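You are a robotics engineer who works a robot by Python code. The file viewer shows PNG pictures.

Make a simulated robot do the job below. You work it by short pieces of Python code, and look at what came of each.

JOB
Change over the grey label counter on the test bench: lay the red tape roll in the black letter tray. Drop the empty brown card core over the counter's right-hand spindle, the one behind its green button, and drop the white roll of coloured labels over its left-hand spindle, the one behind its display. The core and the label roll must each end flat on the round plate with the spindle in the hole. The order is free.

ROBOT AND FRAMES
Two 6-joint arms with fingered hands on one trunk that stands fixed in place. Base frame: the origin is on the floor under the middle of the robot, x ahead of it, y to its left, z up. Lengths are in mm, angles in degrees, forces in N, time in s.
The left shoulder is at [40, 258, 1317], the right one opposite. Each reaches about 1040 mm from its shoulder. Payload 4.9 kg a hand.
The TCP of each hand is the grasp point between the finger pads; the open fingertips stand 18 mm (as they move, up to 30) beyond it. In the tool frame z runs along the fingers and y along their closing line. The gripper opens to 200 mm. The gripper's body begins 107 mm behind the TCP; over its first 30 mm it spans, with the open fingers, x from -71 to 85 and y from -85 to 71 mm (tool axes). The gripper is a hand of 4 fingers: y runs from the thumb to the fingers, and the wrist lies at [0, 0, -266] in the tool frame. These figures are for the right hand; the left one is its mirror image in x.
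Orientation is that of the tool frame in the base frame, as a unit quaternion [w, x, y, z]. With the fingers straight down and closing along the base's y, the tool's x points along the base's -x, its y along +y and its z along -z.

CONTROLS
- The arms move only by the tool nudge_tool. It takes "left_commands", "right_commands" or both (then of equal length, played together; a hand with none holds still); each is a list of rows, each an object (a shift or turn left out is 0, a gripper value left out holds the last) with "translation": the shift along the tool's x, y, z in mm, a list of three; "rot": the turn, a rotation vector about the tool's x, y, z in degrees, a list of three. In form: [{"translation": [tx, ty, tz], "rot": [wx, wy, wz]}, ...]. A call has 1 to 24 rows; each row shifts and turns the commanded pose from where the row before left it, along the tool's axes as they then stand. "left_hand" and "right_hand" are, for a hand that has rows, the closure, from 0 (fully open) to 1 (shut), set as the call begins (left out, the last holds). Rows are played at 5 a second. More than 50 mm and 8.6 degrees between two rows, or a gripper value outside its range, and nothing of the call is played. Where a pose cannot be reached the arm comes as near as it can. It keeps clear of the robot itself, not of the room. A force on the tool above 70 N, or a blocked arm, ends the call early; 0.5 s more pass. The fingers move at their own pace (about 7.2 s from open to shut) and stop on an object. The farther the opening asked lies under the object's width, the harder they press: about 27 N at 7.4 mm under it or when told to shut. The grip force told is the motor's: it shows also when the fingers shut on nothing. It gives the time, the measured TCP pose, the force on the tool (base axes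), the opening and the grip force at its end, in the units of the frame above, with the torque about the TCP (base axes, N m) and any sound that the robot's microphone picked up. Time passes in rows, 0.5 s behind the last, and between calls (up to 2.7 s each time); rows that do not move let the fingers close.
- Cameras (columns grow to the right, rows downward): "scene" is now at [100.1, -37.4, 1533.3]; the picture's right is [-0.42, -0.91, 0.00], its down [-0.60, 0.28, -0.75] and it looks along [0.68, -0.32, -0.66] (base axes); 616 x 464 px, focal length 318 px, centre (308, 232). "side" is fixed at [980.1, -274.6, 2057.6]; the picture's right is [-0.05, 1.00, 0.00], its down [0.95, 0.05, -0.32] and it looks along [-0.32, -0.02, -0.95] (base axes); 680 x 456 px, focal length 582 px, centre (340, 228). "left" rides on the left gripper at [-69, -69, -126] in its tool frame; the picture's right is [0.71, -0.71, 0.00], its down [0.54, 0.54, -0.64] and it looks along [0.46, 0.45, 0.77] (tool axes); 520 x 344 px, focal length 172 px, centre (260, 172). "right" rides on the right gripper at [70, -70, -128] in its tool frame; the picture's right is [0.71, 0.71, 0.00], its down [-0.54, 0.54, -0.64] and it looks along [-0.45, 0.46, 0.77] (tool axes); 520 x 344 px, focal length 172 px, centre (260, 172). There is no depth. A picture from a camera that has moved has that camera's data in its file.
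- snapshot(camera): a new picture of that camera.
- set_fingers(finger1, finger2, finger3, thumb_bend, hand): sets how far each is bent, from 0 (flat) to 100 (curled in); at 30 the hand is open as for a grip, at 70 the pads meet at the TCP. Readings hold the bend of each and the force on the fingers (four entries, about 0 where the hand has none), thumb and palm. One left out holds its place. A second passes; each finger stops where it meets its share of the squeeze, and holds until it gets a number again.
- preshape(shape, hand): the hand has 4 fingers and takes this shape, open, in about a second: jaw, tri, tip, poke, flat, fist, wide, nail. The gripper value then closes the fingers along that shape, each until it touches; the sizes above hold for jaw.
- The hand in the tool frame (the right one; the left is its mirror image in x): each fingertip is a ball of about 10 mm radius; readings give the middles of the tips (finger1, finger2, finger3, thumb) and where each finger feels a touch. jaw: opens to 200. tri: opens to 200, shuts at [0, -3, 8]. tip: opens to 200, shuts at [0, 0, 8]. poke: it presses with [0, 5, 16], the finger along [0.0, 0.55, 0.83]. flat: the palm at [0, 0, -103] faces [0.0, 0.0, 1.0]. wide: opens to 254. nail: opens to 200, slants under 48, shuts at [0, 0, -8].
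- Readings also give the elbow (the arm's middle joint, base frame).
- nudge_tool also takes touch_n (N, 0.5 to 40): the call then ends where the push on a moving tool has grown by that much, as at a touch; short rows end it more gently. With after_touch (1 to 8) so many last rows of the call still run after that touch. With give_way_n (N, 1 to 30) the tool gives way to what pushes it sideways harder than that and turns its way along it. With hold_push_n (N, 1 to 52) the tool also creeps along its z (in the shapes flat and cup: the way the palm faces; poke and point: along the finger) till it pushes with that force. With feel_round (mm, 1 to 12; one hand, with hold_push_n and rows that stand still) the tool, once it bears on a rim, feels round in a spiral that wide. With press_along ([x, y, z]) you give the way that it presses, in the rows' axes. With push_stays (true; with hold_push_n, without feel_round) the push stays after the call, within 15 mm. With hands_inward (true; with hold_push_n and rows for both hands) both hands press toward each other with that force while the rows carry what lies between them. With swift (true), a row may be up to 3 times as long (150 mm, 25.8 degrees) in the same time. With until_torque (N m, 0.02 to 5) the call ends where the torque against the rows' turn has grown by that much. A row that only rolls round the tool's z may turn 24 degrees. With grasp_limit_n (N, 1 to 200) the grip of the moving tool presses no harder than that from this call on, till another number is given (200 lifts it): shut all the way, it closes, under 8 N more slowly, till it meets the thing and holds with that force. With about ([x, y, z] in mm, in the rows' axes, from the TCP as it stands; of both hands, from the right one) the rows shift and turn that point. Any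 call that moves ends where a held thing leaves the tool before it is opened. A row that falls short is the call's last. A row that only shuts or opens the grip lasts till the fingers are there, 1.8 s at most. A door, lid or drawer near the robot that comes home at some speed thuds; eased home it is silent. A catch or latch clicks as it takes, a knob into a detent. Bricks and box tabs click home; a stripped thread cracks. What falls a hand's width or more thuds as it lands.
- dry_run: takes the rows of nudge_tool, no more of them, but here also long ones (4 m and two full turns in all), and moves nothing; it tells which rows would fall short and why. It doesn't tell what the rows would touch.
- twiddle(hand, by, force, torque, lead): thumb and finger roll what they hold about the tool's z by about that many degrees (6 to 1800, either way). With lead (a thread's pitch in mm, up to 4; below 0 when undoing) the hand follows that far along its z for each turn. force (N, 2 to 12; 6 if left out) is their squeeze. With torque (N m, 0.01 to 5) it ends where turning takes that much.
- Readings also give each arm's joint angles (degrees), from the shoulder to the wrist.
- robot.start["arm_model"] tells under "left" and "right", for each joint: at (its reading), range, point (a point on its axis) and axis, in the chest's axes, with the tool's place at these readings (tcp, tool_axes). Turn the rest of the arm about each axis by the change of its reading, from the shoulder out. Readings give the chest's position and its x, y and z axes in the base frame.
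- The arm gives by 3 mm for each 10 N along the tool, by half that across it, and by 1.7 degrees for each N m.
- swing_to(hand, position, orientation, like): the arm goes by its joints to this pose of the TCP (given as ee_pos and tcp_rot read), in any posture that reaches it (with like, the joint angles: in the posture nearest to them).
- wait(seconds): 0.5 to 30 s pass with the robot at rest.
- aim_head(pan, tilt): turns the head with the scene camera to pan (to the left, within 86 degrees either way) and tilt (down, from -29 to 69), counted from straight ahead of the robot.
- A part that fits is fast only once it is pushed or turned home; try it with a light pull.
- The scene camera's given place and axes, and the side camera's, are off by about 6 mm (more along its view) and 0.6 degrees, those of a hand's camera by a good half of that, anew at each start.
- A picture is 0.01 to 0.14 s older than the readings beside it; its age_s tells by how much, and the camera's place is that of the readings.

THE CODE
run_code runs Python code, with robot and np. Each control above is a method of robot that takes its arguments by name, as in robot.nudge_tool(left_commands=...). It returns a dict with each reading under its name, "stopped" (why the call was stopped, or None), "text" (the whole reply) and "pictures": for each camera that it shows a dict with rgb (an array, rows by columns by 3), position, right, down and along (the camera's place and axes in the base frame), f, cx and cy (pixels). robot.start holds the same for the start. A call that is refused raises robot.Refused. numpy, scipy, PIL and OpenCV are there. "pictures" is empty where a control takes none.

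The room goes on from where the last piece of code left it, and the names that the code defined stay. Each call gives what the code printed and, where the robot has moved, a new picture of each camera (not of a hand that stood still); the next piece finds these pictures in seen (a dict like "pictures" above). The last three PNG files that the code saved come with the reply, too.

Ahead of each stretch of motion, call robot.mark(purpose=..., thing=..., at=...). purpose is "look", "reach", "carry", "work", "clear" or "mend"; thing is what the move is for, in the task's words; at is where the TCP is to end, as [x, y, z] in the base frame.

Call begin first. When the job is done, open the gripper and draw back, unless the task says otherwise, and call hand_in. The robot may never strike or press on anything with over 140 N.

Request:
begin()

```text
The code runs in /workdir/runs/start0.
t: 0.0
left_ee_pos: [736.7, 258.7, 893.8]
left_tcp_rot: [0.001, 0.001, 1.0, 0.001]
left_ft_force: [1.2, -0.3, 0.5]
left_wrist_torque: [-0.01, 0.03, 0.0]
left_finger_gap: 199.7
left_finger_force: 0.0
left_shape: jaw
left_bend: [30.0, 30.0, 30.0, 30.0]
left_finger forces: [0.1, 0.0, 0.0, 0.0, 0.0, 0.1]
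left_fingertips: [[-110.1, -0.4, 7.8], [-0.8, 110.1, 8.2], [109.9, -0.5, 7.2], [0.8, -110.3, 7.9]]
left_joint angles: [48.7, 0.0, 0.0, 55.3, 47.4, -130.8, 137.4]
left_elbow: [342.0, 256.7, 1092.8]
right_ee_pos: [405.8, -460.9, 1222.6]
right_tcp_rot: [-0.001, 0.236, 0.972, 0.0]
right_ft_force: [0.7, -0.4, -0.1]
right_wrist_torque: [0.02, 0.01, 0.0]
right_finger_gap: 199.7
right_finger_force: 0.0
right_shape: jaw
right_bend: [30.0, 30.0, 30.0, 30.0]
right_finger forces: [0.1, 0.0, 0.0, 0.0, 0.0, 0.0]
right_fingertips: [[108.3, -0.6, 7.5], [0.0, 108.9, 7.5], [-108.3, 0.3, 8.4], [0.1, -109.6, 7.9]]
right_joint angles: [15.9, 107.5, 0.0, 118.3, -107.2, 118.3, 104.4]
right_elbow: [42.8, -610.5, 1431.0]
chest position: [-0.5, 0.6, 1316.6]
chest axes: [[1.0, 0.0, 0.0], [0.0, 1.0, 0.0], [0.0, 0.0, 1.0]]
head pan, tilt: [-25.0, 41.5]
at 0 s; pictures: scene, right, left, side
```

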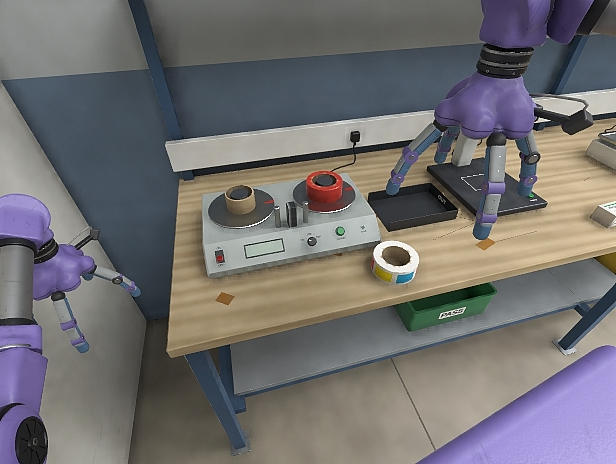

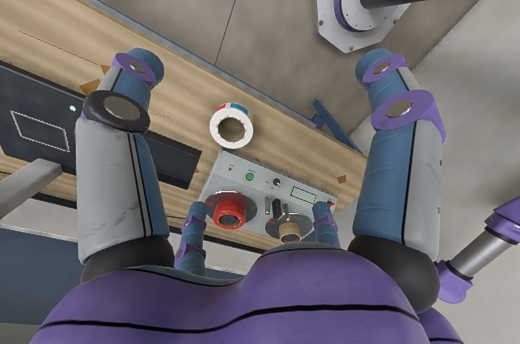

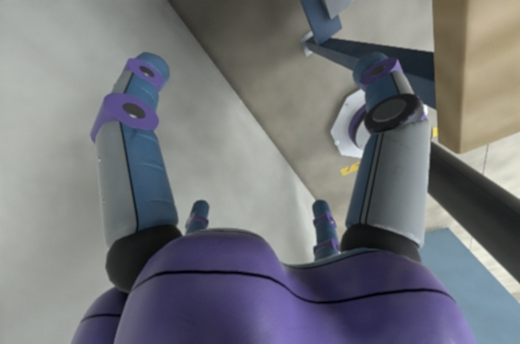

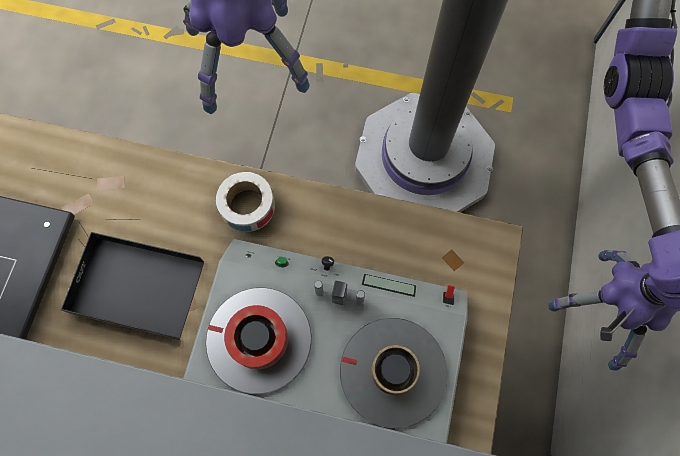

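```python
from PIL import Image
import cv2, json
S=robot.start
print(S.keys())
for k,p in S['pictures'].items():
    print(k,{a:(b if a!='rgb' else b.shape) for a,b in p.items()})
print(json.dumps(S['arm_model'],indent=0)[:4000])
def crop(p,box,s,name):
    im=Image.fromarray(np.asarray(p['rgb']).astype(np.uint8)).crop(box)
    im=im.resize((im.width*s,im.height*s),Image.BICUBIC); im.save(name); return im
P0=S['pictures']
crop(P0['scene'],(190,150,470,300),5,'a.png')
crop(P0['side'],(180,150,480,456),4,'b.png')
crop(P0['right'],(150,80,360,260),5,'c.png')
```

```text
dict_keys(['stopped', 'text', 't', 'left_ee_pos', 'left_tcp_rot', 'left_ft_force', 'left_wrist_torque', 'left_finger_gap', 'left_finger_force', 'left_shape', 'left_bend', 'left_finger forces', 'left_fingertips', 'left_joint angles', 'left_elbow', 'right_ee_pos', 'right_tcp_rot', 'right_ft_force', 'right_wrist_torque', 'right_finger_gap', 'right_finger_force', 'right_shape', 'right_bend', 'right_finger forces', 'right_fingertips', 'right_joint angles', 'right_elbow', 'chest position', 'chest axes', 'head pan, tilt', 'pictures', 'arm_model'])
scene {'position': array([ 100.1,  -37.4, 1533.3]), 'right': array([-0.4228, -0.9062,  0.    ]), 'down': array([-0.6001,  0.28  , -0.7493]), 'along': array([ 0.679 , -0.3168, -0.6622]), 'f': 318.5, 'cx': 308.0, 'cy': 232.0, 'age_s': 0.032, 'rgb': (464, 616, 3)}
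right {'position': array([ 311.3, -492. , 1350.6]), 'right': array([-3.031e-01,  9.530e-01, -4.000e-04]), 'down': array([0.729 , 0.2321, 0.6439]), 'along': array([ 0.6137,  0.1949, -0.765 ]), 'f': 172.5, 'cx': 260.0, 'cy': 172.0, 'age_s': 0.049, 'rgb': (344, 520, 3)}
left {'position': array([ 805.2,  189.4, 1017.7]), 'right': array([-0.7089, -0.7053, -0.0013]), 'down': array([-0.5406,  0.5422,  0.6432]), 'along': array([-0.453 ,  0.4567, -0.7657]), 'f': 172.5, 'cx': 260.0, 'cy': 172.0, 'age_s': 0.02, 'rgb': (344, 520, 3)}
side {'position': array([ 980.1, -274.6, 2057.6]), 'right': array([-0.0496,  0.9988,  0.    ]), 'down': array([ 0.9461,  0.047 , -0.3206]), 'along': array([-0.3202, -0.0159, -0.9472]), 'f': 582.2, 'cx': 340.0, 'cy': 228.0, 'age_s': 0.039, 'rgb': (456, 680, 3)}
{
"left": {
"at": [
48.69,
-0.03,
0.0,
55.27,
47.41,
-130.8,
137.44
],
"range": [
[
-66.0,
170.0
],
[
-23.0,
147.0
],
[
0.0,
0.0
],
[
2.0,
144.0
],
[
-164.0,
164.0
],
[
-164.0,
164.0
],
[
-172.0,
172.0
]
],
"point": [
[
40.0,
181.7,
0.0
],
[
40.0,
258.1,
0.0
],
[
124.1,
258.0,
-73.9
],
[
341.9,
257.9,
-221.7
],
[
473.4,
257.9,
-222.8
],
[
735.9,
257.8,
-157.6
],
[
736.0,
257.9,
-212.6
]
],
"axis": [
[
0.0,
-1.0,
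0.0
],
[
0.6602,
0.0,
0.7511
],
[
0.0,
0.0,
0.0
],
[
-0.0004,
-1.0,
0.0003
],
[
-0.9705,
0.0003,
-0.2412
],
[
-0.6394,
-0.5856,
0.4982
],
[
-0.0014,
-0.0018,
1.0
]
],
"slides": [
false,
false,
false,
false,
false,
false,
false
],
"tcp": [
736.3,
258.3,
-423.3
],
"tool_axes": [
[
-1.0,
0.0014,
-0.0014
],
[
0.0014,
1.0,
0.0017
],
[
0.0014,
0.0018,
-1.0
]
]
},
"right": {
"at": [
15.95,
107.46,
0.0,
118.33,
-107.17,
118.25,
104.43
],
"range": [
[
-66.0,
170.0
],
[
-23.0,
147.0
],
[
0.0,
0.0
],
[
2.0,
144.0
],
[
-164.0,
164.0
],
[
-164.0,
164.0
],
[
-172.0,
172.0
]
],
"point": [
[
40.0,
-181.7,
0.0
],
[
40.0,
-258.1,
0.0
],
[
30.8,
-364.9,
32.3
],
[
40.7,
-614.1,
116.6
],
[
166.0,
-584.0,
142.6
],
[
405.6,
-461.5,
171.0
],
[
405.6,
-461.5,
116.0
]
],
"axis": [
[
0.0,
-1.0,
0.0
],
[
-0.9615,
0.0,
-0.2747
],
[
0.0,
0.0,
0.0
],
[
-0.2621,
0.3,
0.9172
],
[
0.8855,
0.4527,
0.1049
],
[
0.1924,
0.8444,
-0.4999
],
[
0.0,
0.0003,
-1.0
]
],
"slides": [
false,
false,
false,
false,
false,
false,
false
],
"tcp": [
405.6,
-461.4,
-94.7
],
"tool_axes": [
[
-0.8889,
0.4581,
0.0001
],
[
0.4581,
0.8889,
0.0003
],
[
0.0,
0.0003,
-1.0
]
]
}
}
at 0 s; pictures: a.png, b.png, c.png
```

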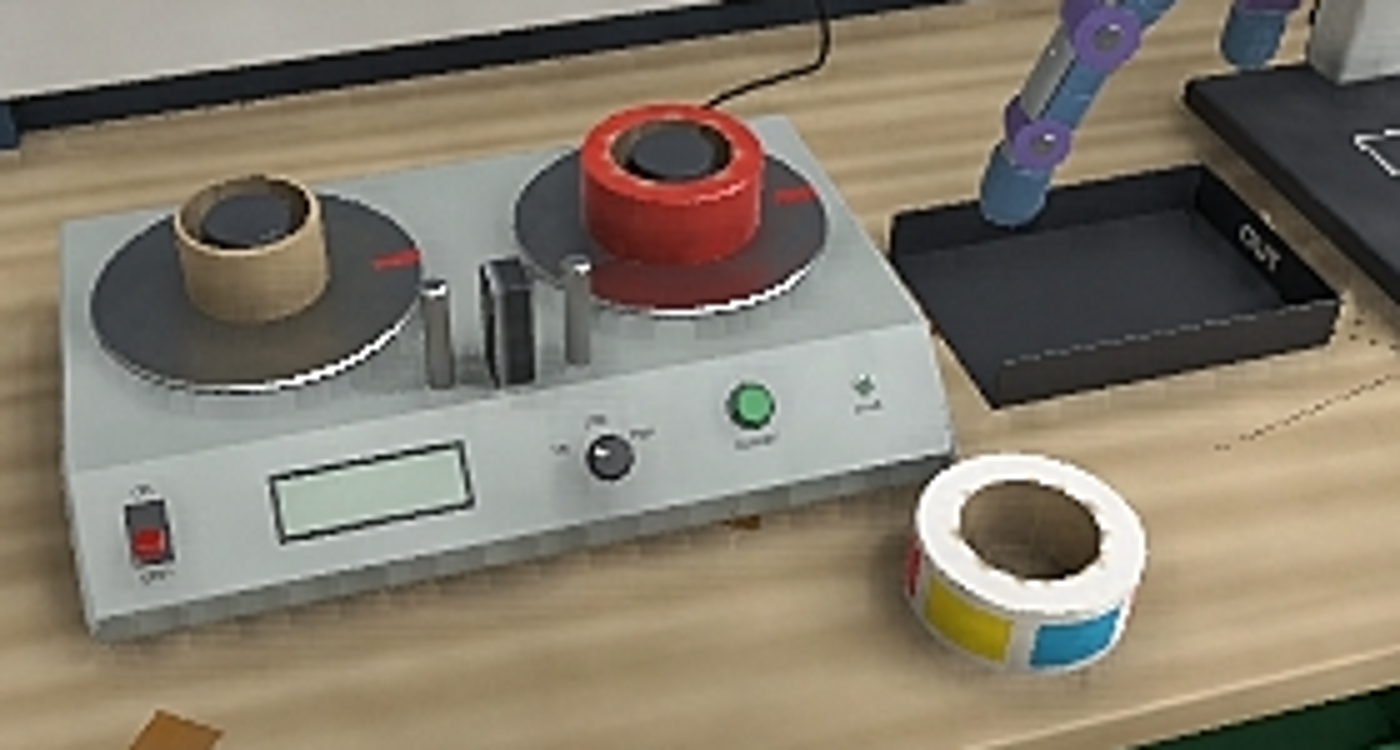

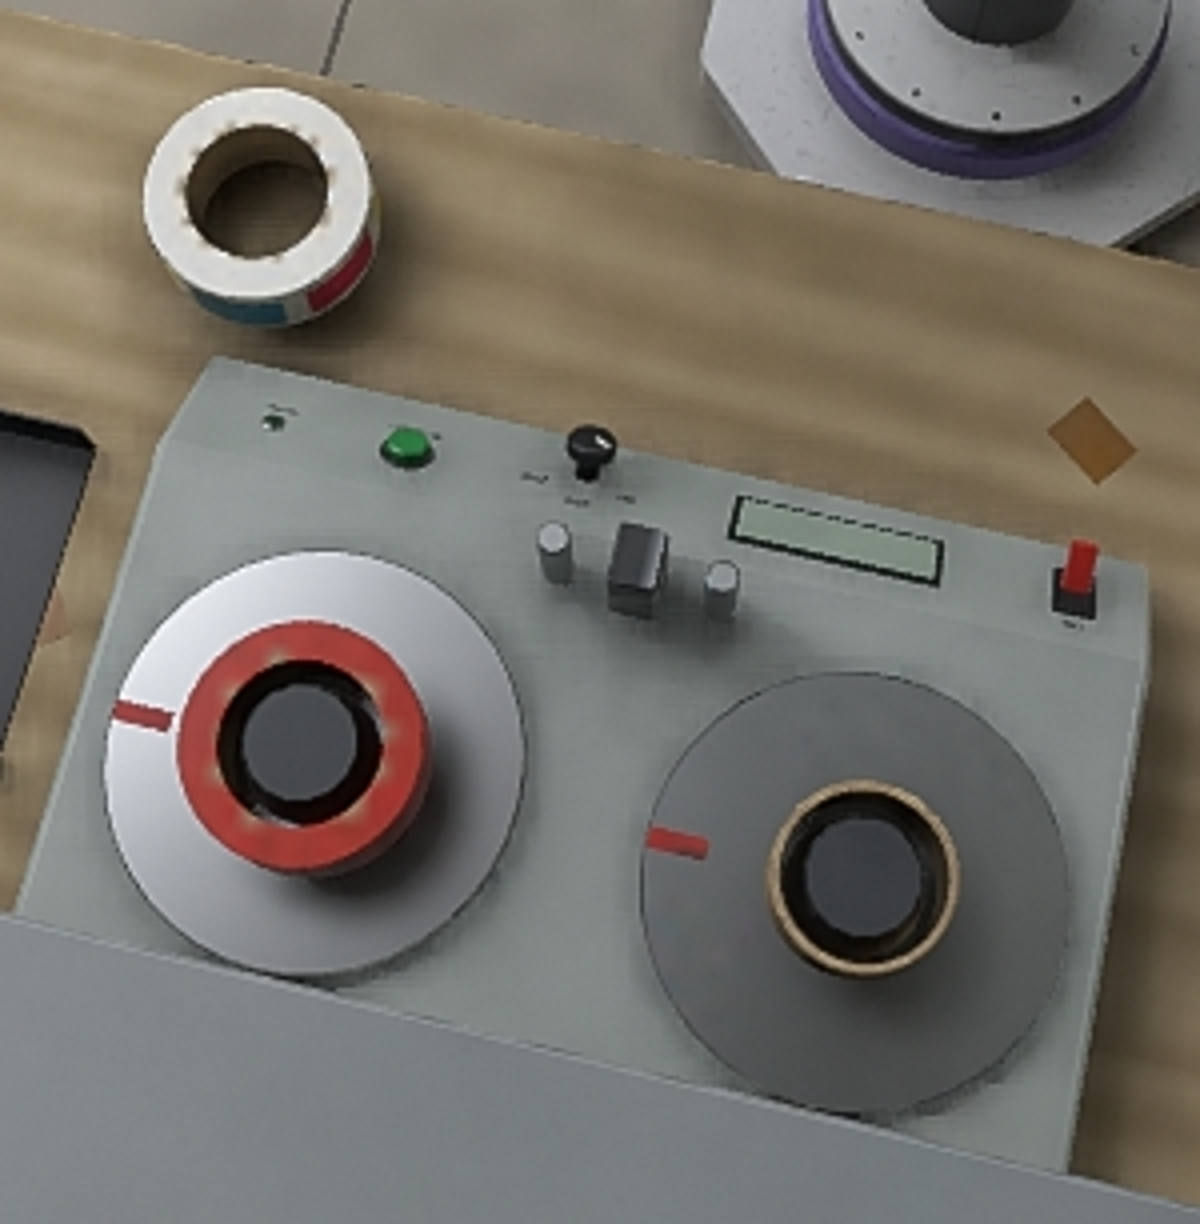

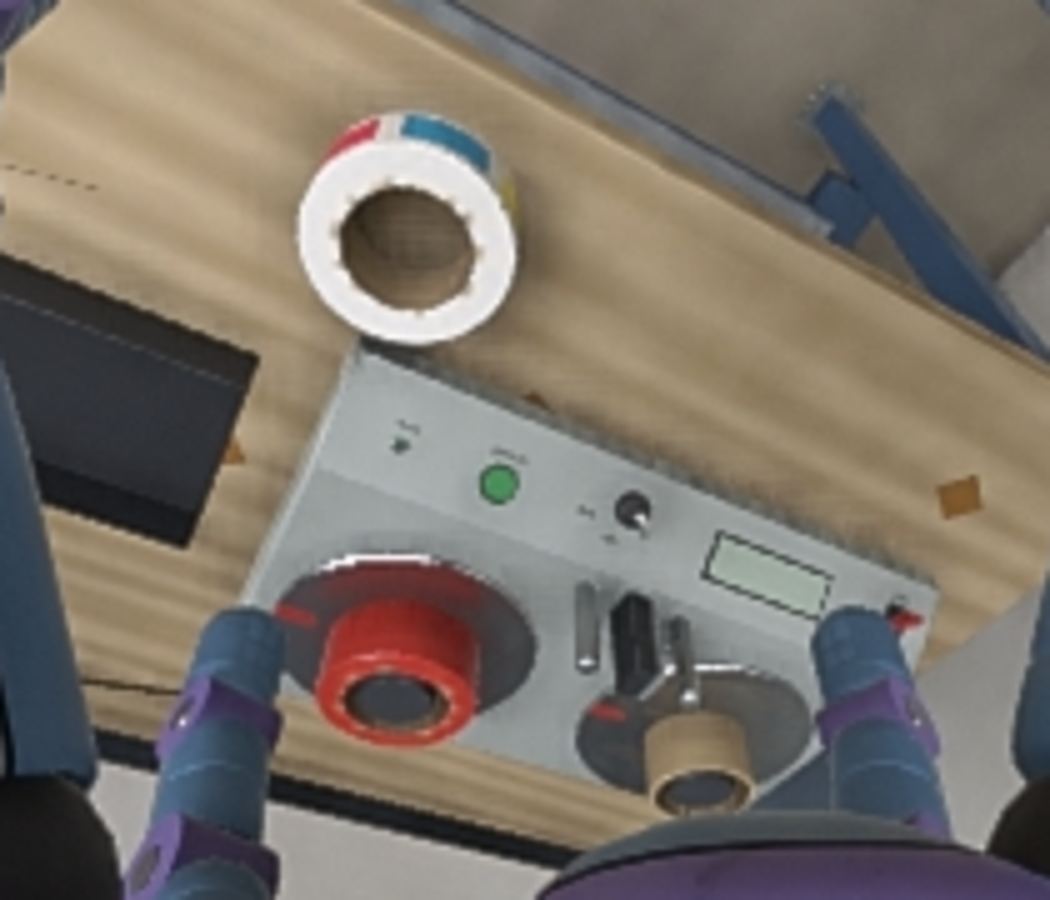

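```python
from scipy.spatial.transform import Rotation as Rot
from scipy.optimize import least_squares
np.set_printoptions(precision=1,suppress=True,linewidth=160)
def ray(p,u,v):
    d=np.array(p['along'])+(u-p['cx'])/p['f']*np.array(p['right'])+(v-p['cy'])/p['f']*np.array(p['down'])
    return np.array(p['position'],float),d/np.linalg.norm(d)
def proj(p,X):
    X=np.asarray(X,float)-p['position']
    z=X@p['along']
    return np.stack([p['cx']+p['f']*(X@p['right'])/z,p['cy']+p['f']*(X@p['down'])/z],-1)
def tri(obs):
    A=np.zeros((3,3));b=np.zeros(3)
    for p,u,v in obs:
        o,d=ray(p,u,v);M=np.eye(3)-np.outer(d,d);A+=M;b+=M@o
    X=np.linalg.solve(A,b)
    return X,[proj(p,X)-[u,v] for p,u,v in obs]
def onz(p,u,v,z):
    o,d=ray(p,u,v);return o+d*(z-o[2])/d[2]
A=lambda x,y:(P0['scene'],190+x/5,150+y/5)
B=lambda x,y:(P0['side'],180+x/4,150+y/4)
C=lambda x,y:(P0['right'],150+x/5,80+y/5)
pts={'label top':[A(1031,532),B(258,193),C(407,243)],
'red top':[A(672,152),B(302,746),C(396,698)],
'spindleR':[A(675,152),B(300,743),C(393,700)],
'core top':[A(249,216),B(864,878),C(700,793)],
'spindleL':[A(248,219),B(863,877),C(699,794)],
'green':[A(752,405),B(407,443),C(499,484)],
'knob':[A(610,457),B(591,443),C(632,509)],
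'post1':[A(435,288),B(722,577),C(690,698)],
'post2':[A(577,264),B(554,538),C(589,664)],
'sticker':[A(175,742),B(1092,441),C(959,497)],
'disp TL':[A(270,477),B(941,584),C(822,620)],
'disp TR':[A(464,440),B(729,538),C(702,575)],
'disp BR':[A(473,506),B(738,495),C(720,532)],
'disp BL':[A(281,544),B(944,541),C(834,578)],
'led':[A(864,385),B(273,423),C(402,445)],
'markR':[A(793,195),B(142,716),C(297,614)],
'markL':[A(396,260),B(678,843),C(607,713)],
}
for k,o in pts.items():
    X,r=tri(o);print(k,X,np.array(r).ravel())
crop(P0['scene'],(0,0,616,464),2,'a.png')
crop(P0['side'],(0,130,300,456),4,'b.png')
```

```text
label top [ 537.9 -500.6  919. ] [-0.3  1.  -1.5 -0.7  0.3  1.1]
red top [ 836.6 -436.9 1000.2] [ 0.   1.4 -1.4 -0.   0.2  1.2]
spindleR [ 835.6 -438.2 1001.6] [-0.   1.1 -1.7  0.   0.5  0.9]
core top [ 883.5 -183.2 1001. ] [ 0.1  0.5 -1.7  0.7  0.8  0.4]
spindleL [ 883.4 -183.2 1000.5] [ 0.3  0.  -1.5  0.9  0.9  0.1]
green [ 676.  -408.6  934.8] [ 0.3  0.6 -1.2  0.2  0.7  0.6]
knob [ 671.7 -317.3  933.7] [ 0.4  0.8 -1.4  0.5  0.9  0.7]
post1 [ 753.8 -251.  1014. ] [ 0.2  1.  -1.4  0.5  0.7  0.8]
post2 [ 739.2 -328.3 1014.8] [ 0.2  1.2 -1.3  0.3  0.5  1. ]
sticker [640.3 -55.4 866.1] [ 0.1  0.4 -1.8  1.2  1.2  0.3]
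disp TL [ 734.4 -142.1  935. ] [-0.2  0.8 -1.4  0.3  0.5  0.6]
disp TR [ 716.5 -247.5  935.2] [-0.2  1.  -1.9  0.2  0.6  0.8]
disp BR [ 689.6 -241.8  913.3] [ 0.1  0.3 -1.2  0.5  0.7  0.2]
disp BL [ 708.5 -138.1  911.8] [ 0.1  0.1 -1.4  0.8  1.   0.1]
led [ 666.8 -476.5  931.5] [-0.1  0.8 -0.8 -0.3  0.1  0.7]
markR [ 820.4 -518.   957.1] [ 0.2  0.9 -0.3 -0.  -0.1  0.9]
markL [ 867.4 -264.9  954.9] [ 0.2  0.4 -1.3  0.5  0.6  0.3]
at 0 s; pictures: a.png, b.png
```

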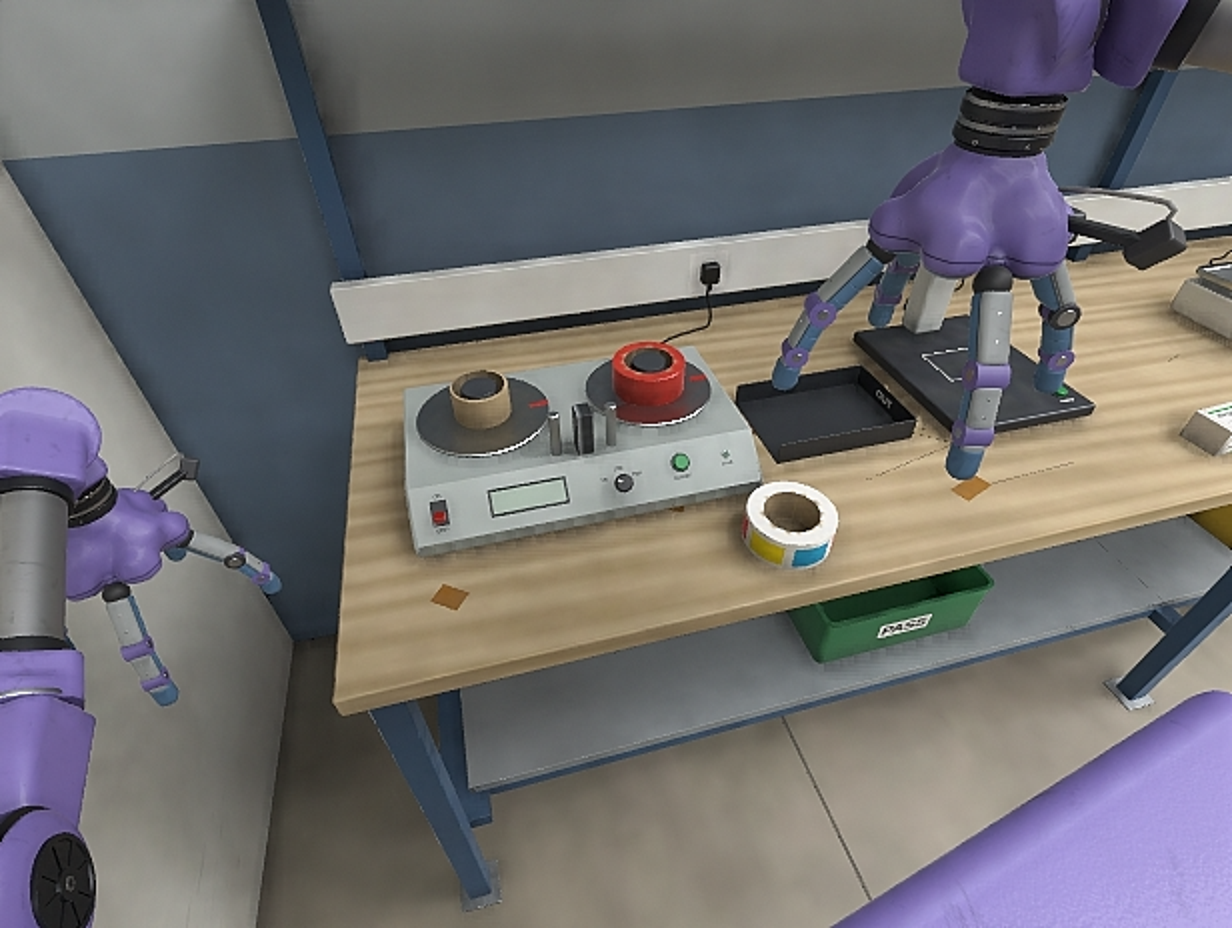

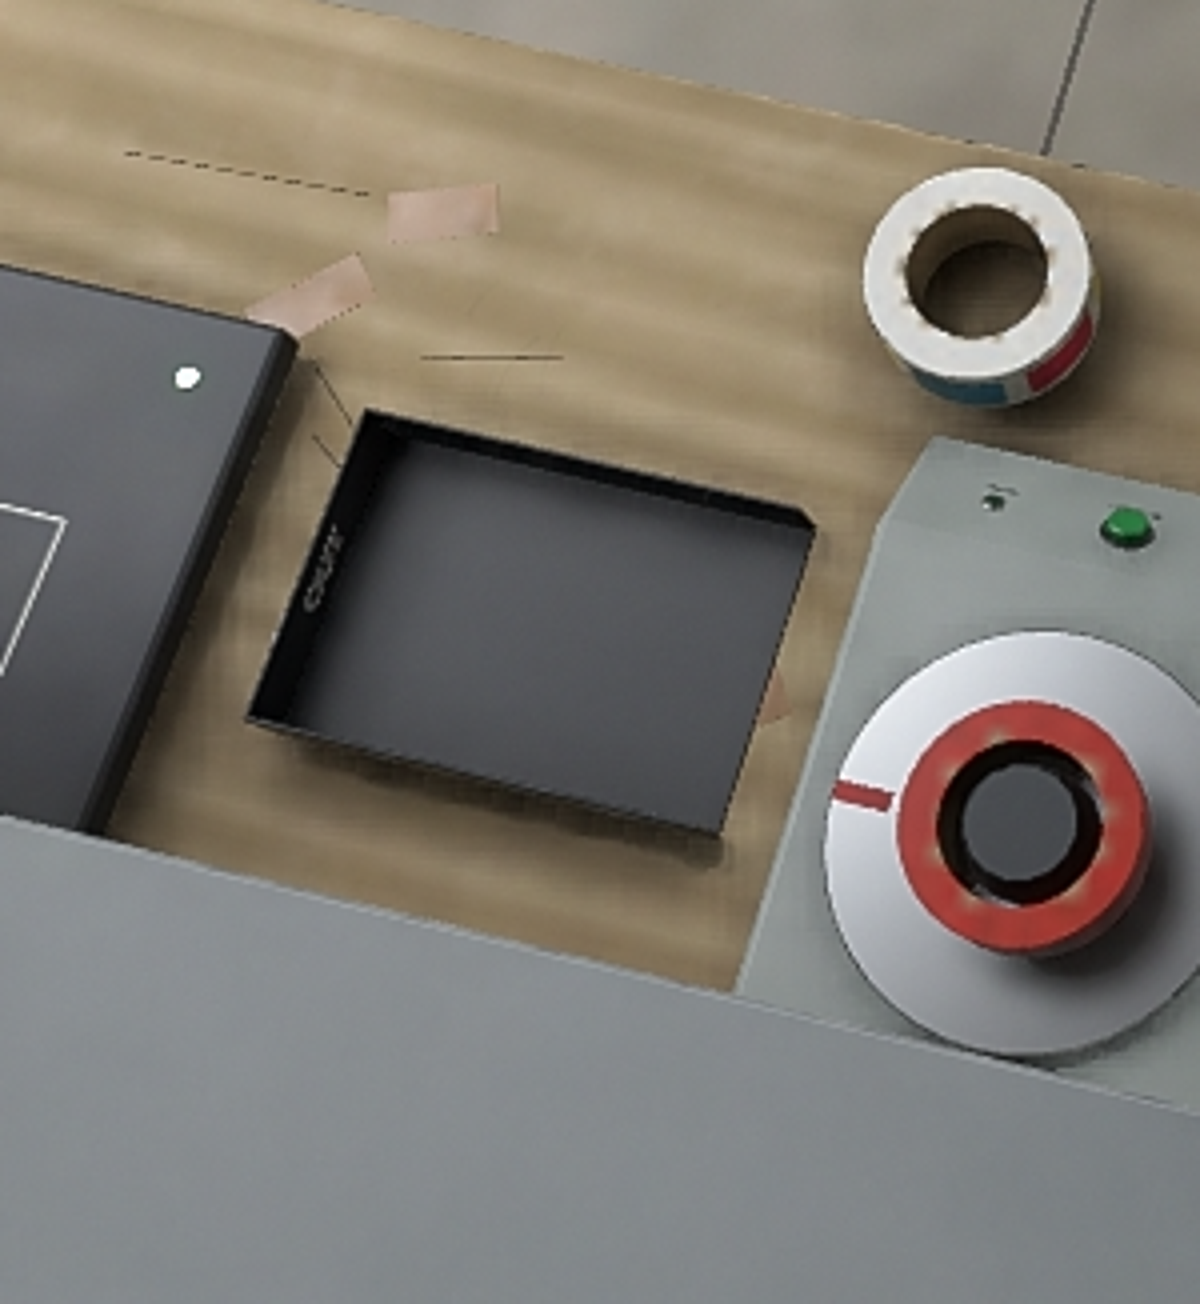

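```python
import copy
def adj(p,x):
    q=dict(p);Rm=Rot.from_rotvec(np.radians(x[3:6])).as_matrix()
    q['position']=np.array(p['position'])+x[:3]
    for a in('right','down','along'):q[a]=Rm@np.array(p[a])
    return q
B2=lambda x,y:(P0['side'],x/4,130+y/4)
pts['tray nearL top']=[A(1003,363),B2(800,507),C(243,385)]
pts['tray nearL bot']=[A(997,408),B2(816,526),C(260,355)]
pts['counter FR']=[A(953,452),B(215,356),C(358,347)]
pts['counter FL']=[A(92,625),B(1146,567),C(937,590)]
names=list(pts);X0=np.array([tri(pts[k])[0] for k in names])
cams=['scene','side','right'];sig=[(4,.4),(4,.4),(2.3,.25)]
def res(x):
    r=[]
    for i,c in enumerate(cams):
        xi=x[6*i:6*i+6];q=adj(P0[c],xi)
        r+=list(xi[:3]/sig[i][0])+list(xi[3:]/sig[i][1])
        X=x[18:].reshape(-1,3)
        r+=list(((proj(q,X)-np.array([pts[k][i][1:] for k in names]))/0.35).ravel())
    return np.array(r)
s=least_squares(res,np.r_[np.zeros(18),X0.ravel()],loss='soft_l1')
print(np.round(s.x[:18].reshape(3,6),2).tolist())
Q0={c:adj(P0[c],s.x[6*i:6*i+6]) for i,c in enumerate(cams)}
corr={c:s.x[6*i:6*i+6].copy() for i,c in enumerate(cams)}
PT=dict(zip(names,s.x[18:].reshape(-1,3)))
for k in names:print(k,PT[k])
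a=lambda x,y:(Q0['scene'],190+x/5,150+y/5)
b=lambda x,y:(Q0['side'],180+x/4,150+y/4)
b2=lambda x,y:(Q0['side'],x/4,130+y/4)
for k,o in {'tray nearR top':[a(1340,298),b2(366,408)],'tray farR top':[a(1203,164),b2(245,718)],'tray farL top':[a(891,215),b2(720,836)]}.items():print(k,tri(o))
def circ(c,r,n=90):
    t=np.linspace(0,2*np.pi,n);return np.array(c)+r*np.c_[np.cos(t),np.sin(t),0*t]
def overlay(p,box,s,curves,name):
    im=np.array(crop(p,box,s,name))
    for cu in curves:
        uv=(proj(p,np.atleast_2d(cu))-box[:2])*s
        for u,v in uv:
            if abs(u)<1e4 and abs(v)<1e4:cv2.circle(im,(int(u),int(v)),1,(0,255,0),-1)
    Image.fromarray(im).save(name);return im
L=PT['label top'];Rr=PT['red top'];Co=PT['core top']
dz=lambda P,d:np.array(P)+[0,0,d]
cur=[circ(L,59),circ(L,37),circ(dz(L,-52),59),circ(Rr,56.5),circ(Rr,37),circ(dz(Rr,-48),56.5),circ(Co,42.5),circ(dz(Co,-48),42.5),circ(dz(PT['spindleR'],-47),99),circ(dz(PT['spindleL'],-47),99)]
overlay(Q0['scene'],(190,150,470,300),5,cur,'a.png')
overlay(Q0['side'],(180,150,480,456),4,cur,'b.png')
overlay(Q0['right'],(150,80,360,260),5,cur,'c.png');
```

```text
[[-0.82, -0.17, -5.33, 0.49, -0.1, -0.15], [0.84, -0.08, -0.09, -0.09, -0.31, -0.11], [-0.01, 0.08, 1.24, 0.01, 0.18, 0.09]]
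label top [ 541.5 -501.5  906.2]
red top [ 841.8 -437.   992.3]
spindleR [ 840.7 -438.1  993.7]
core top [ 888.4 -181.4  994.4]
spindleL [ 888.  -181.5  993.5]
green [ 680.2 -408.2  925.3]
knob [ 675.7 -315.9  925.1]
post1 [ 758.1 -249.6 1007.2]
post2 [ 743.6 -327.5 1007.5]
sticker [644.  -51.9 858.5]
disp TL [ 739.5 -140.   927.4]
disp TR [ 721.3 -245.4  927.2]
disp BR [ 693.8 -240.   904.6]
disp BL [ 712.5 -135.5  903.8]
led [ 671.5 -477.2  921. ]
markR [ 825.7 -519.7  947.9]
markL [ 872.5 -263.8  947.2]
tray nearL top [ 672.4 -581.1  898.9]
tray nearL bot [ 672.4 -580.8  862.4]
counter FR [ 628.1 -517.   888.6]
counter FL [717.  -30.3 884.8]
tray nearR top (array([ 630.6, -812.9,  900.9]), [array([ 0.2, -0.1]), array([0.3, 0.2])])
tray farR top (array([ 794.7, -845.6,  897.4]), [array([ 0.2, -0. ]), array([0.2, 0.2])])
tray farL top (array([ 839.4, -604.2,  896.6]), [array([-1.3,  0.3]), array([-2. , -1.1])])
at 0 s; pictures: a.png, b.png, c.png
```

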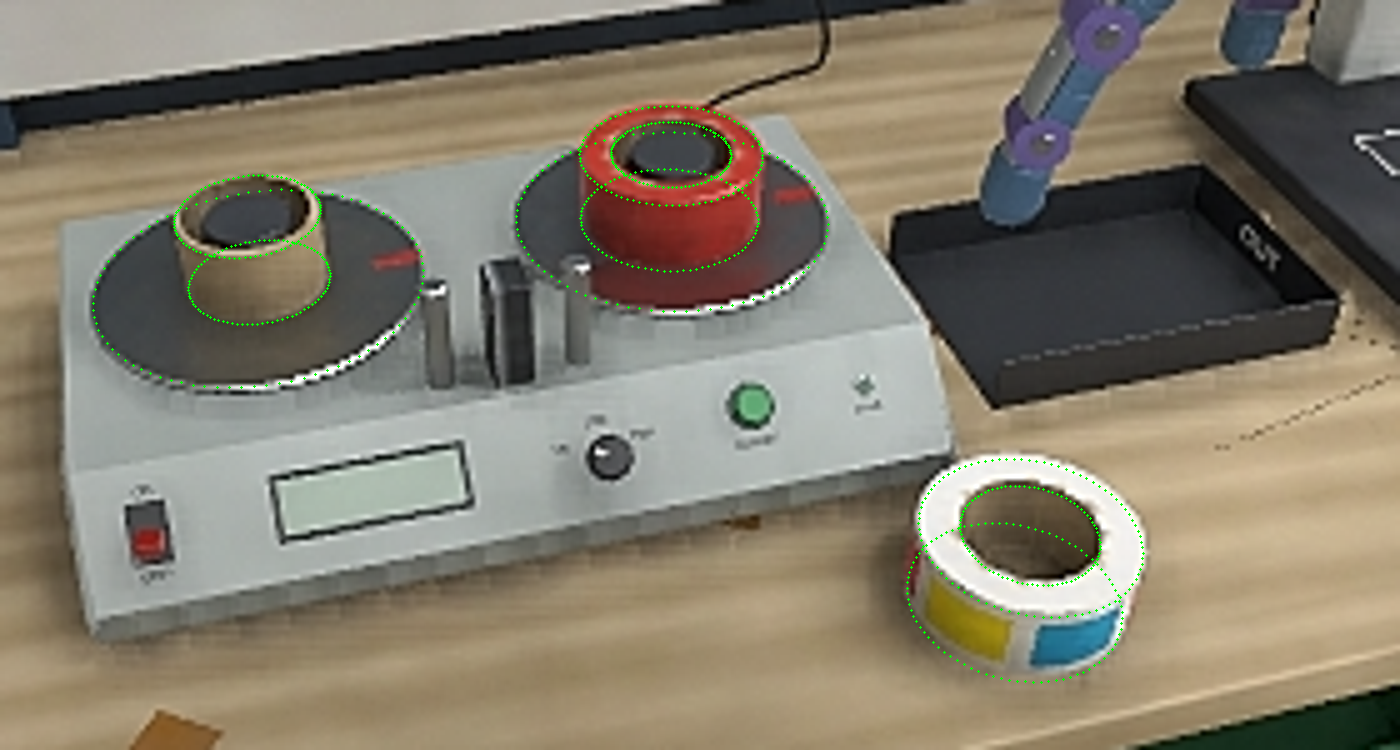

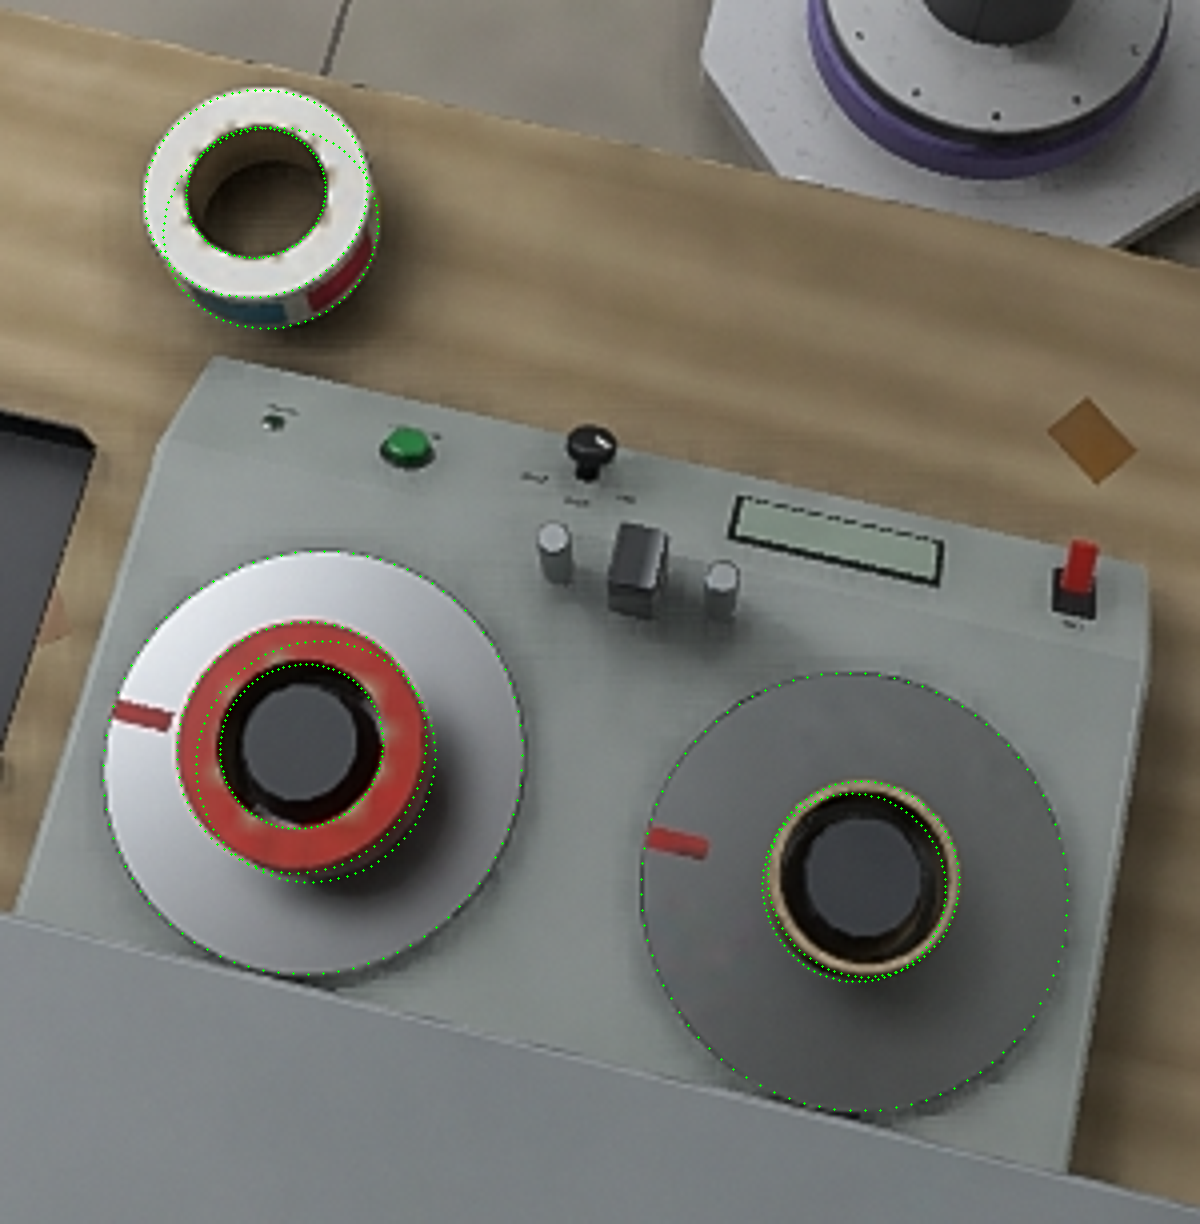

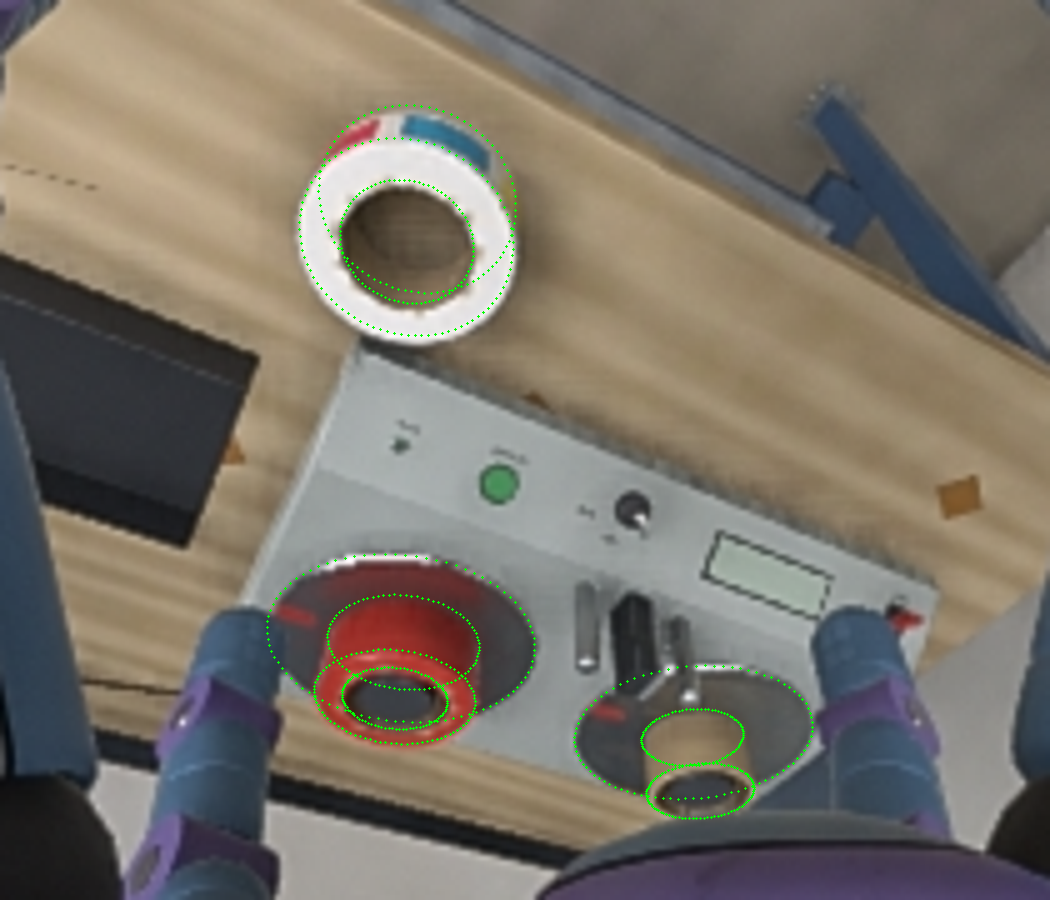

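```python
def quatR(q): return Rot.from_quat([q[1],q[2],q[3],q[0]]).as_matrix()
def Rquat(Rm):
    q=Rot.from_matrix(Rm).as_quat();return [float(q[3]),float(q[0]),float(q[1]),float(q[2])]
def pose(r,h='right'): return np.array(r[h+'_ee_pos'],float),quatR(r[h+'_tcp_rot'])
def tips(r,h='right'):
    p,Rm=pose(r,h);return p+np.array(r[h+'_fingertips'])@Rm.T
def ball(p,c,r=10):
    d=c-p['position'];d/=np.linalg.norm(d);e1=np.cross(d,[0.3,0.1,1]);e1/=np.linalg.norm(e1);e2=np.cross(d,e1)
    t=np.linspace(0,2*np.pi,24);return np.vstack([c,c+r*(np.outer(np.cos(t),e1)+np.outer(np.sin(t),e2))])
TR=tips(S);TL=tips(S,'left')
print(TR,TL,S['right_tcp_rot'])
i1=overlay(Q0['scene'],(370,120,550,250),6,[ball(Q0['scene'],t) for t in TR],'a.png')
i2=overlay(Q0['scene'],(40,250,150,380),6,[ball(Q0['scene'],t) for t in TL],'a.png')
Image.fromarray(np.hstack([i2,i1])).save('a.png')
i1=overlay(Q0['side'],(170,0,330,140),6,[ball(Q0['side'],t) for t in TR],'b.png')
i2=overlay(Q0['side'],(540,240,660,380),6,[ball(Q0['side'],t) for t in TL],'b.png')
Image.fromarray(np.hstack([i1,i2])).save('b.png')
overlay(Q0['right'],(0,0,520,344),3,[ball(Q0['right'],t) for t in TR],'c.png');
```

```text
[[ 309.3 -411.8 1215.3]
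 [ 455.7 -364.1 1215. ]
 [ 502.2 -510.3 1214. ]
 [ 355.4 -558.2 1214.8]] [[846.8 258.1 886.2]
 [737.7 368.8 885.8]
 [626.8 258.4 886.4]
 [735.7 148.4 885.7]] [-0.001, 0.236, 0.972, 0.0]
at 0 s; pictures: a.png, b.png, c.png
```

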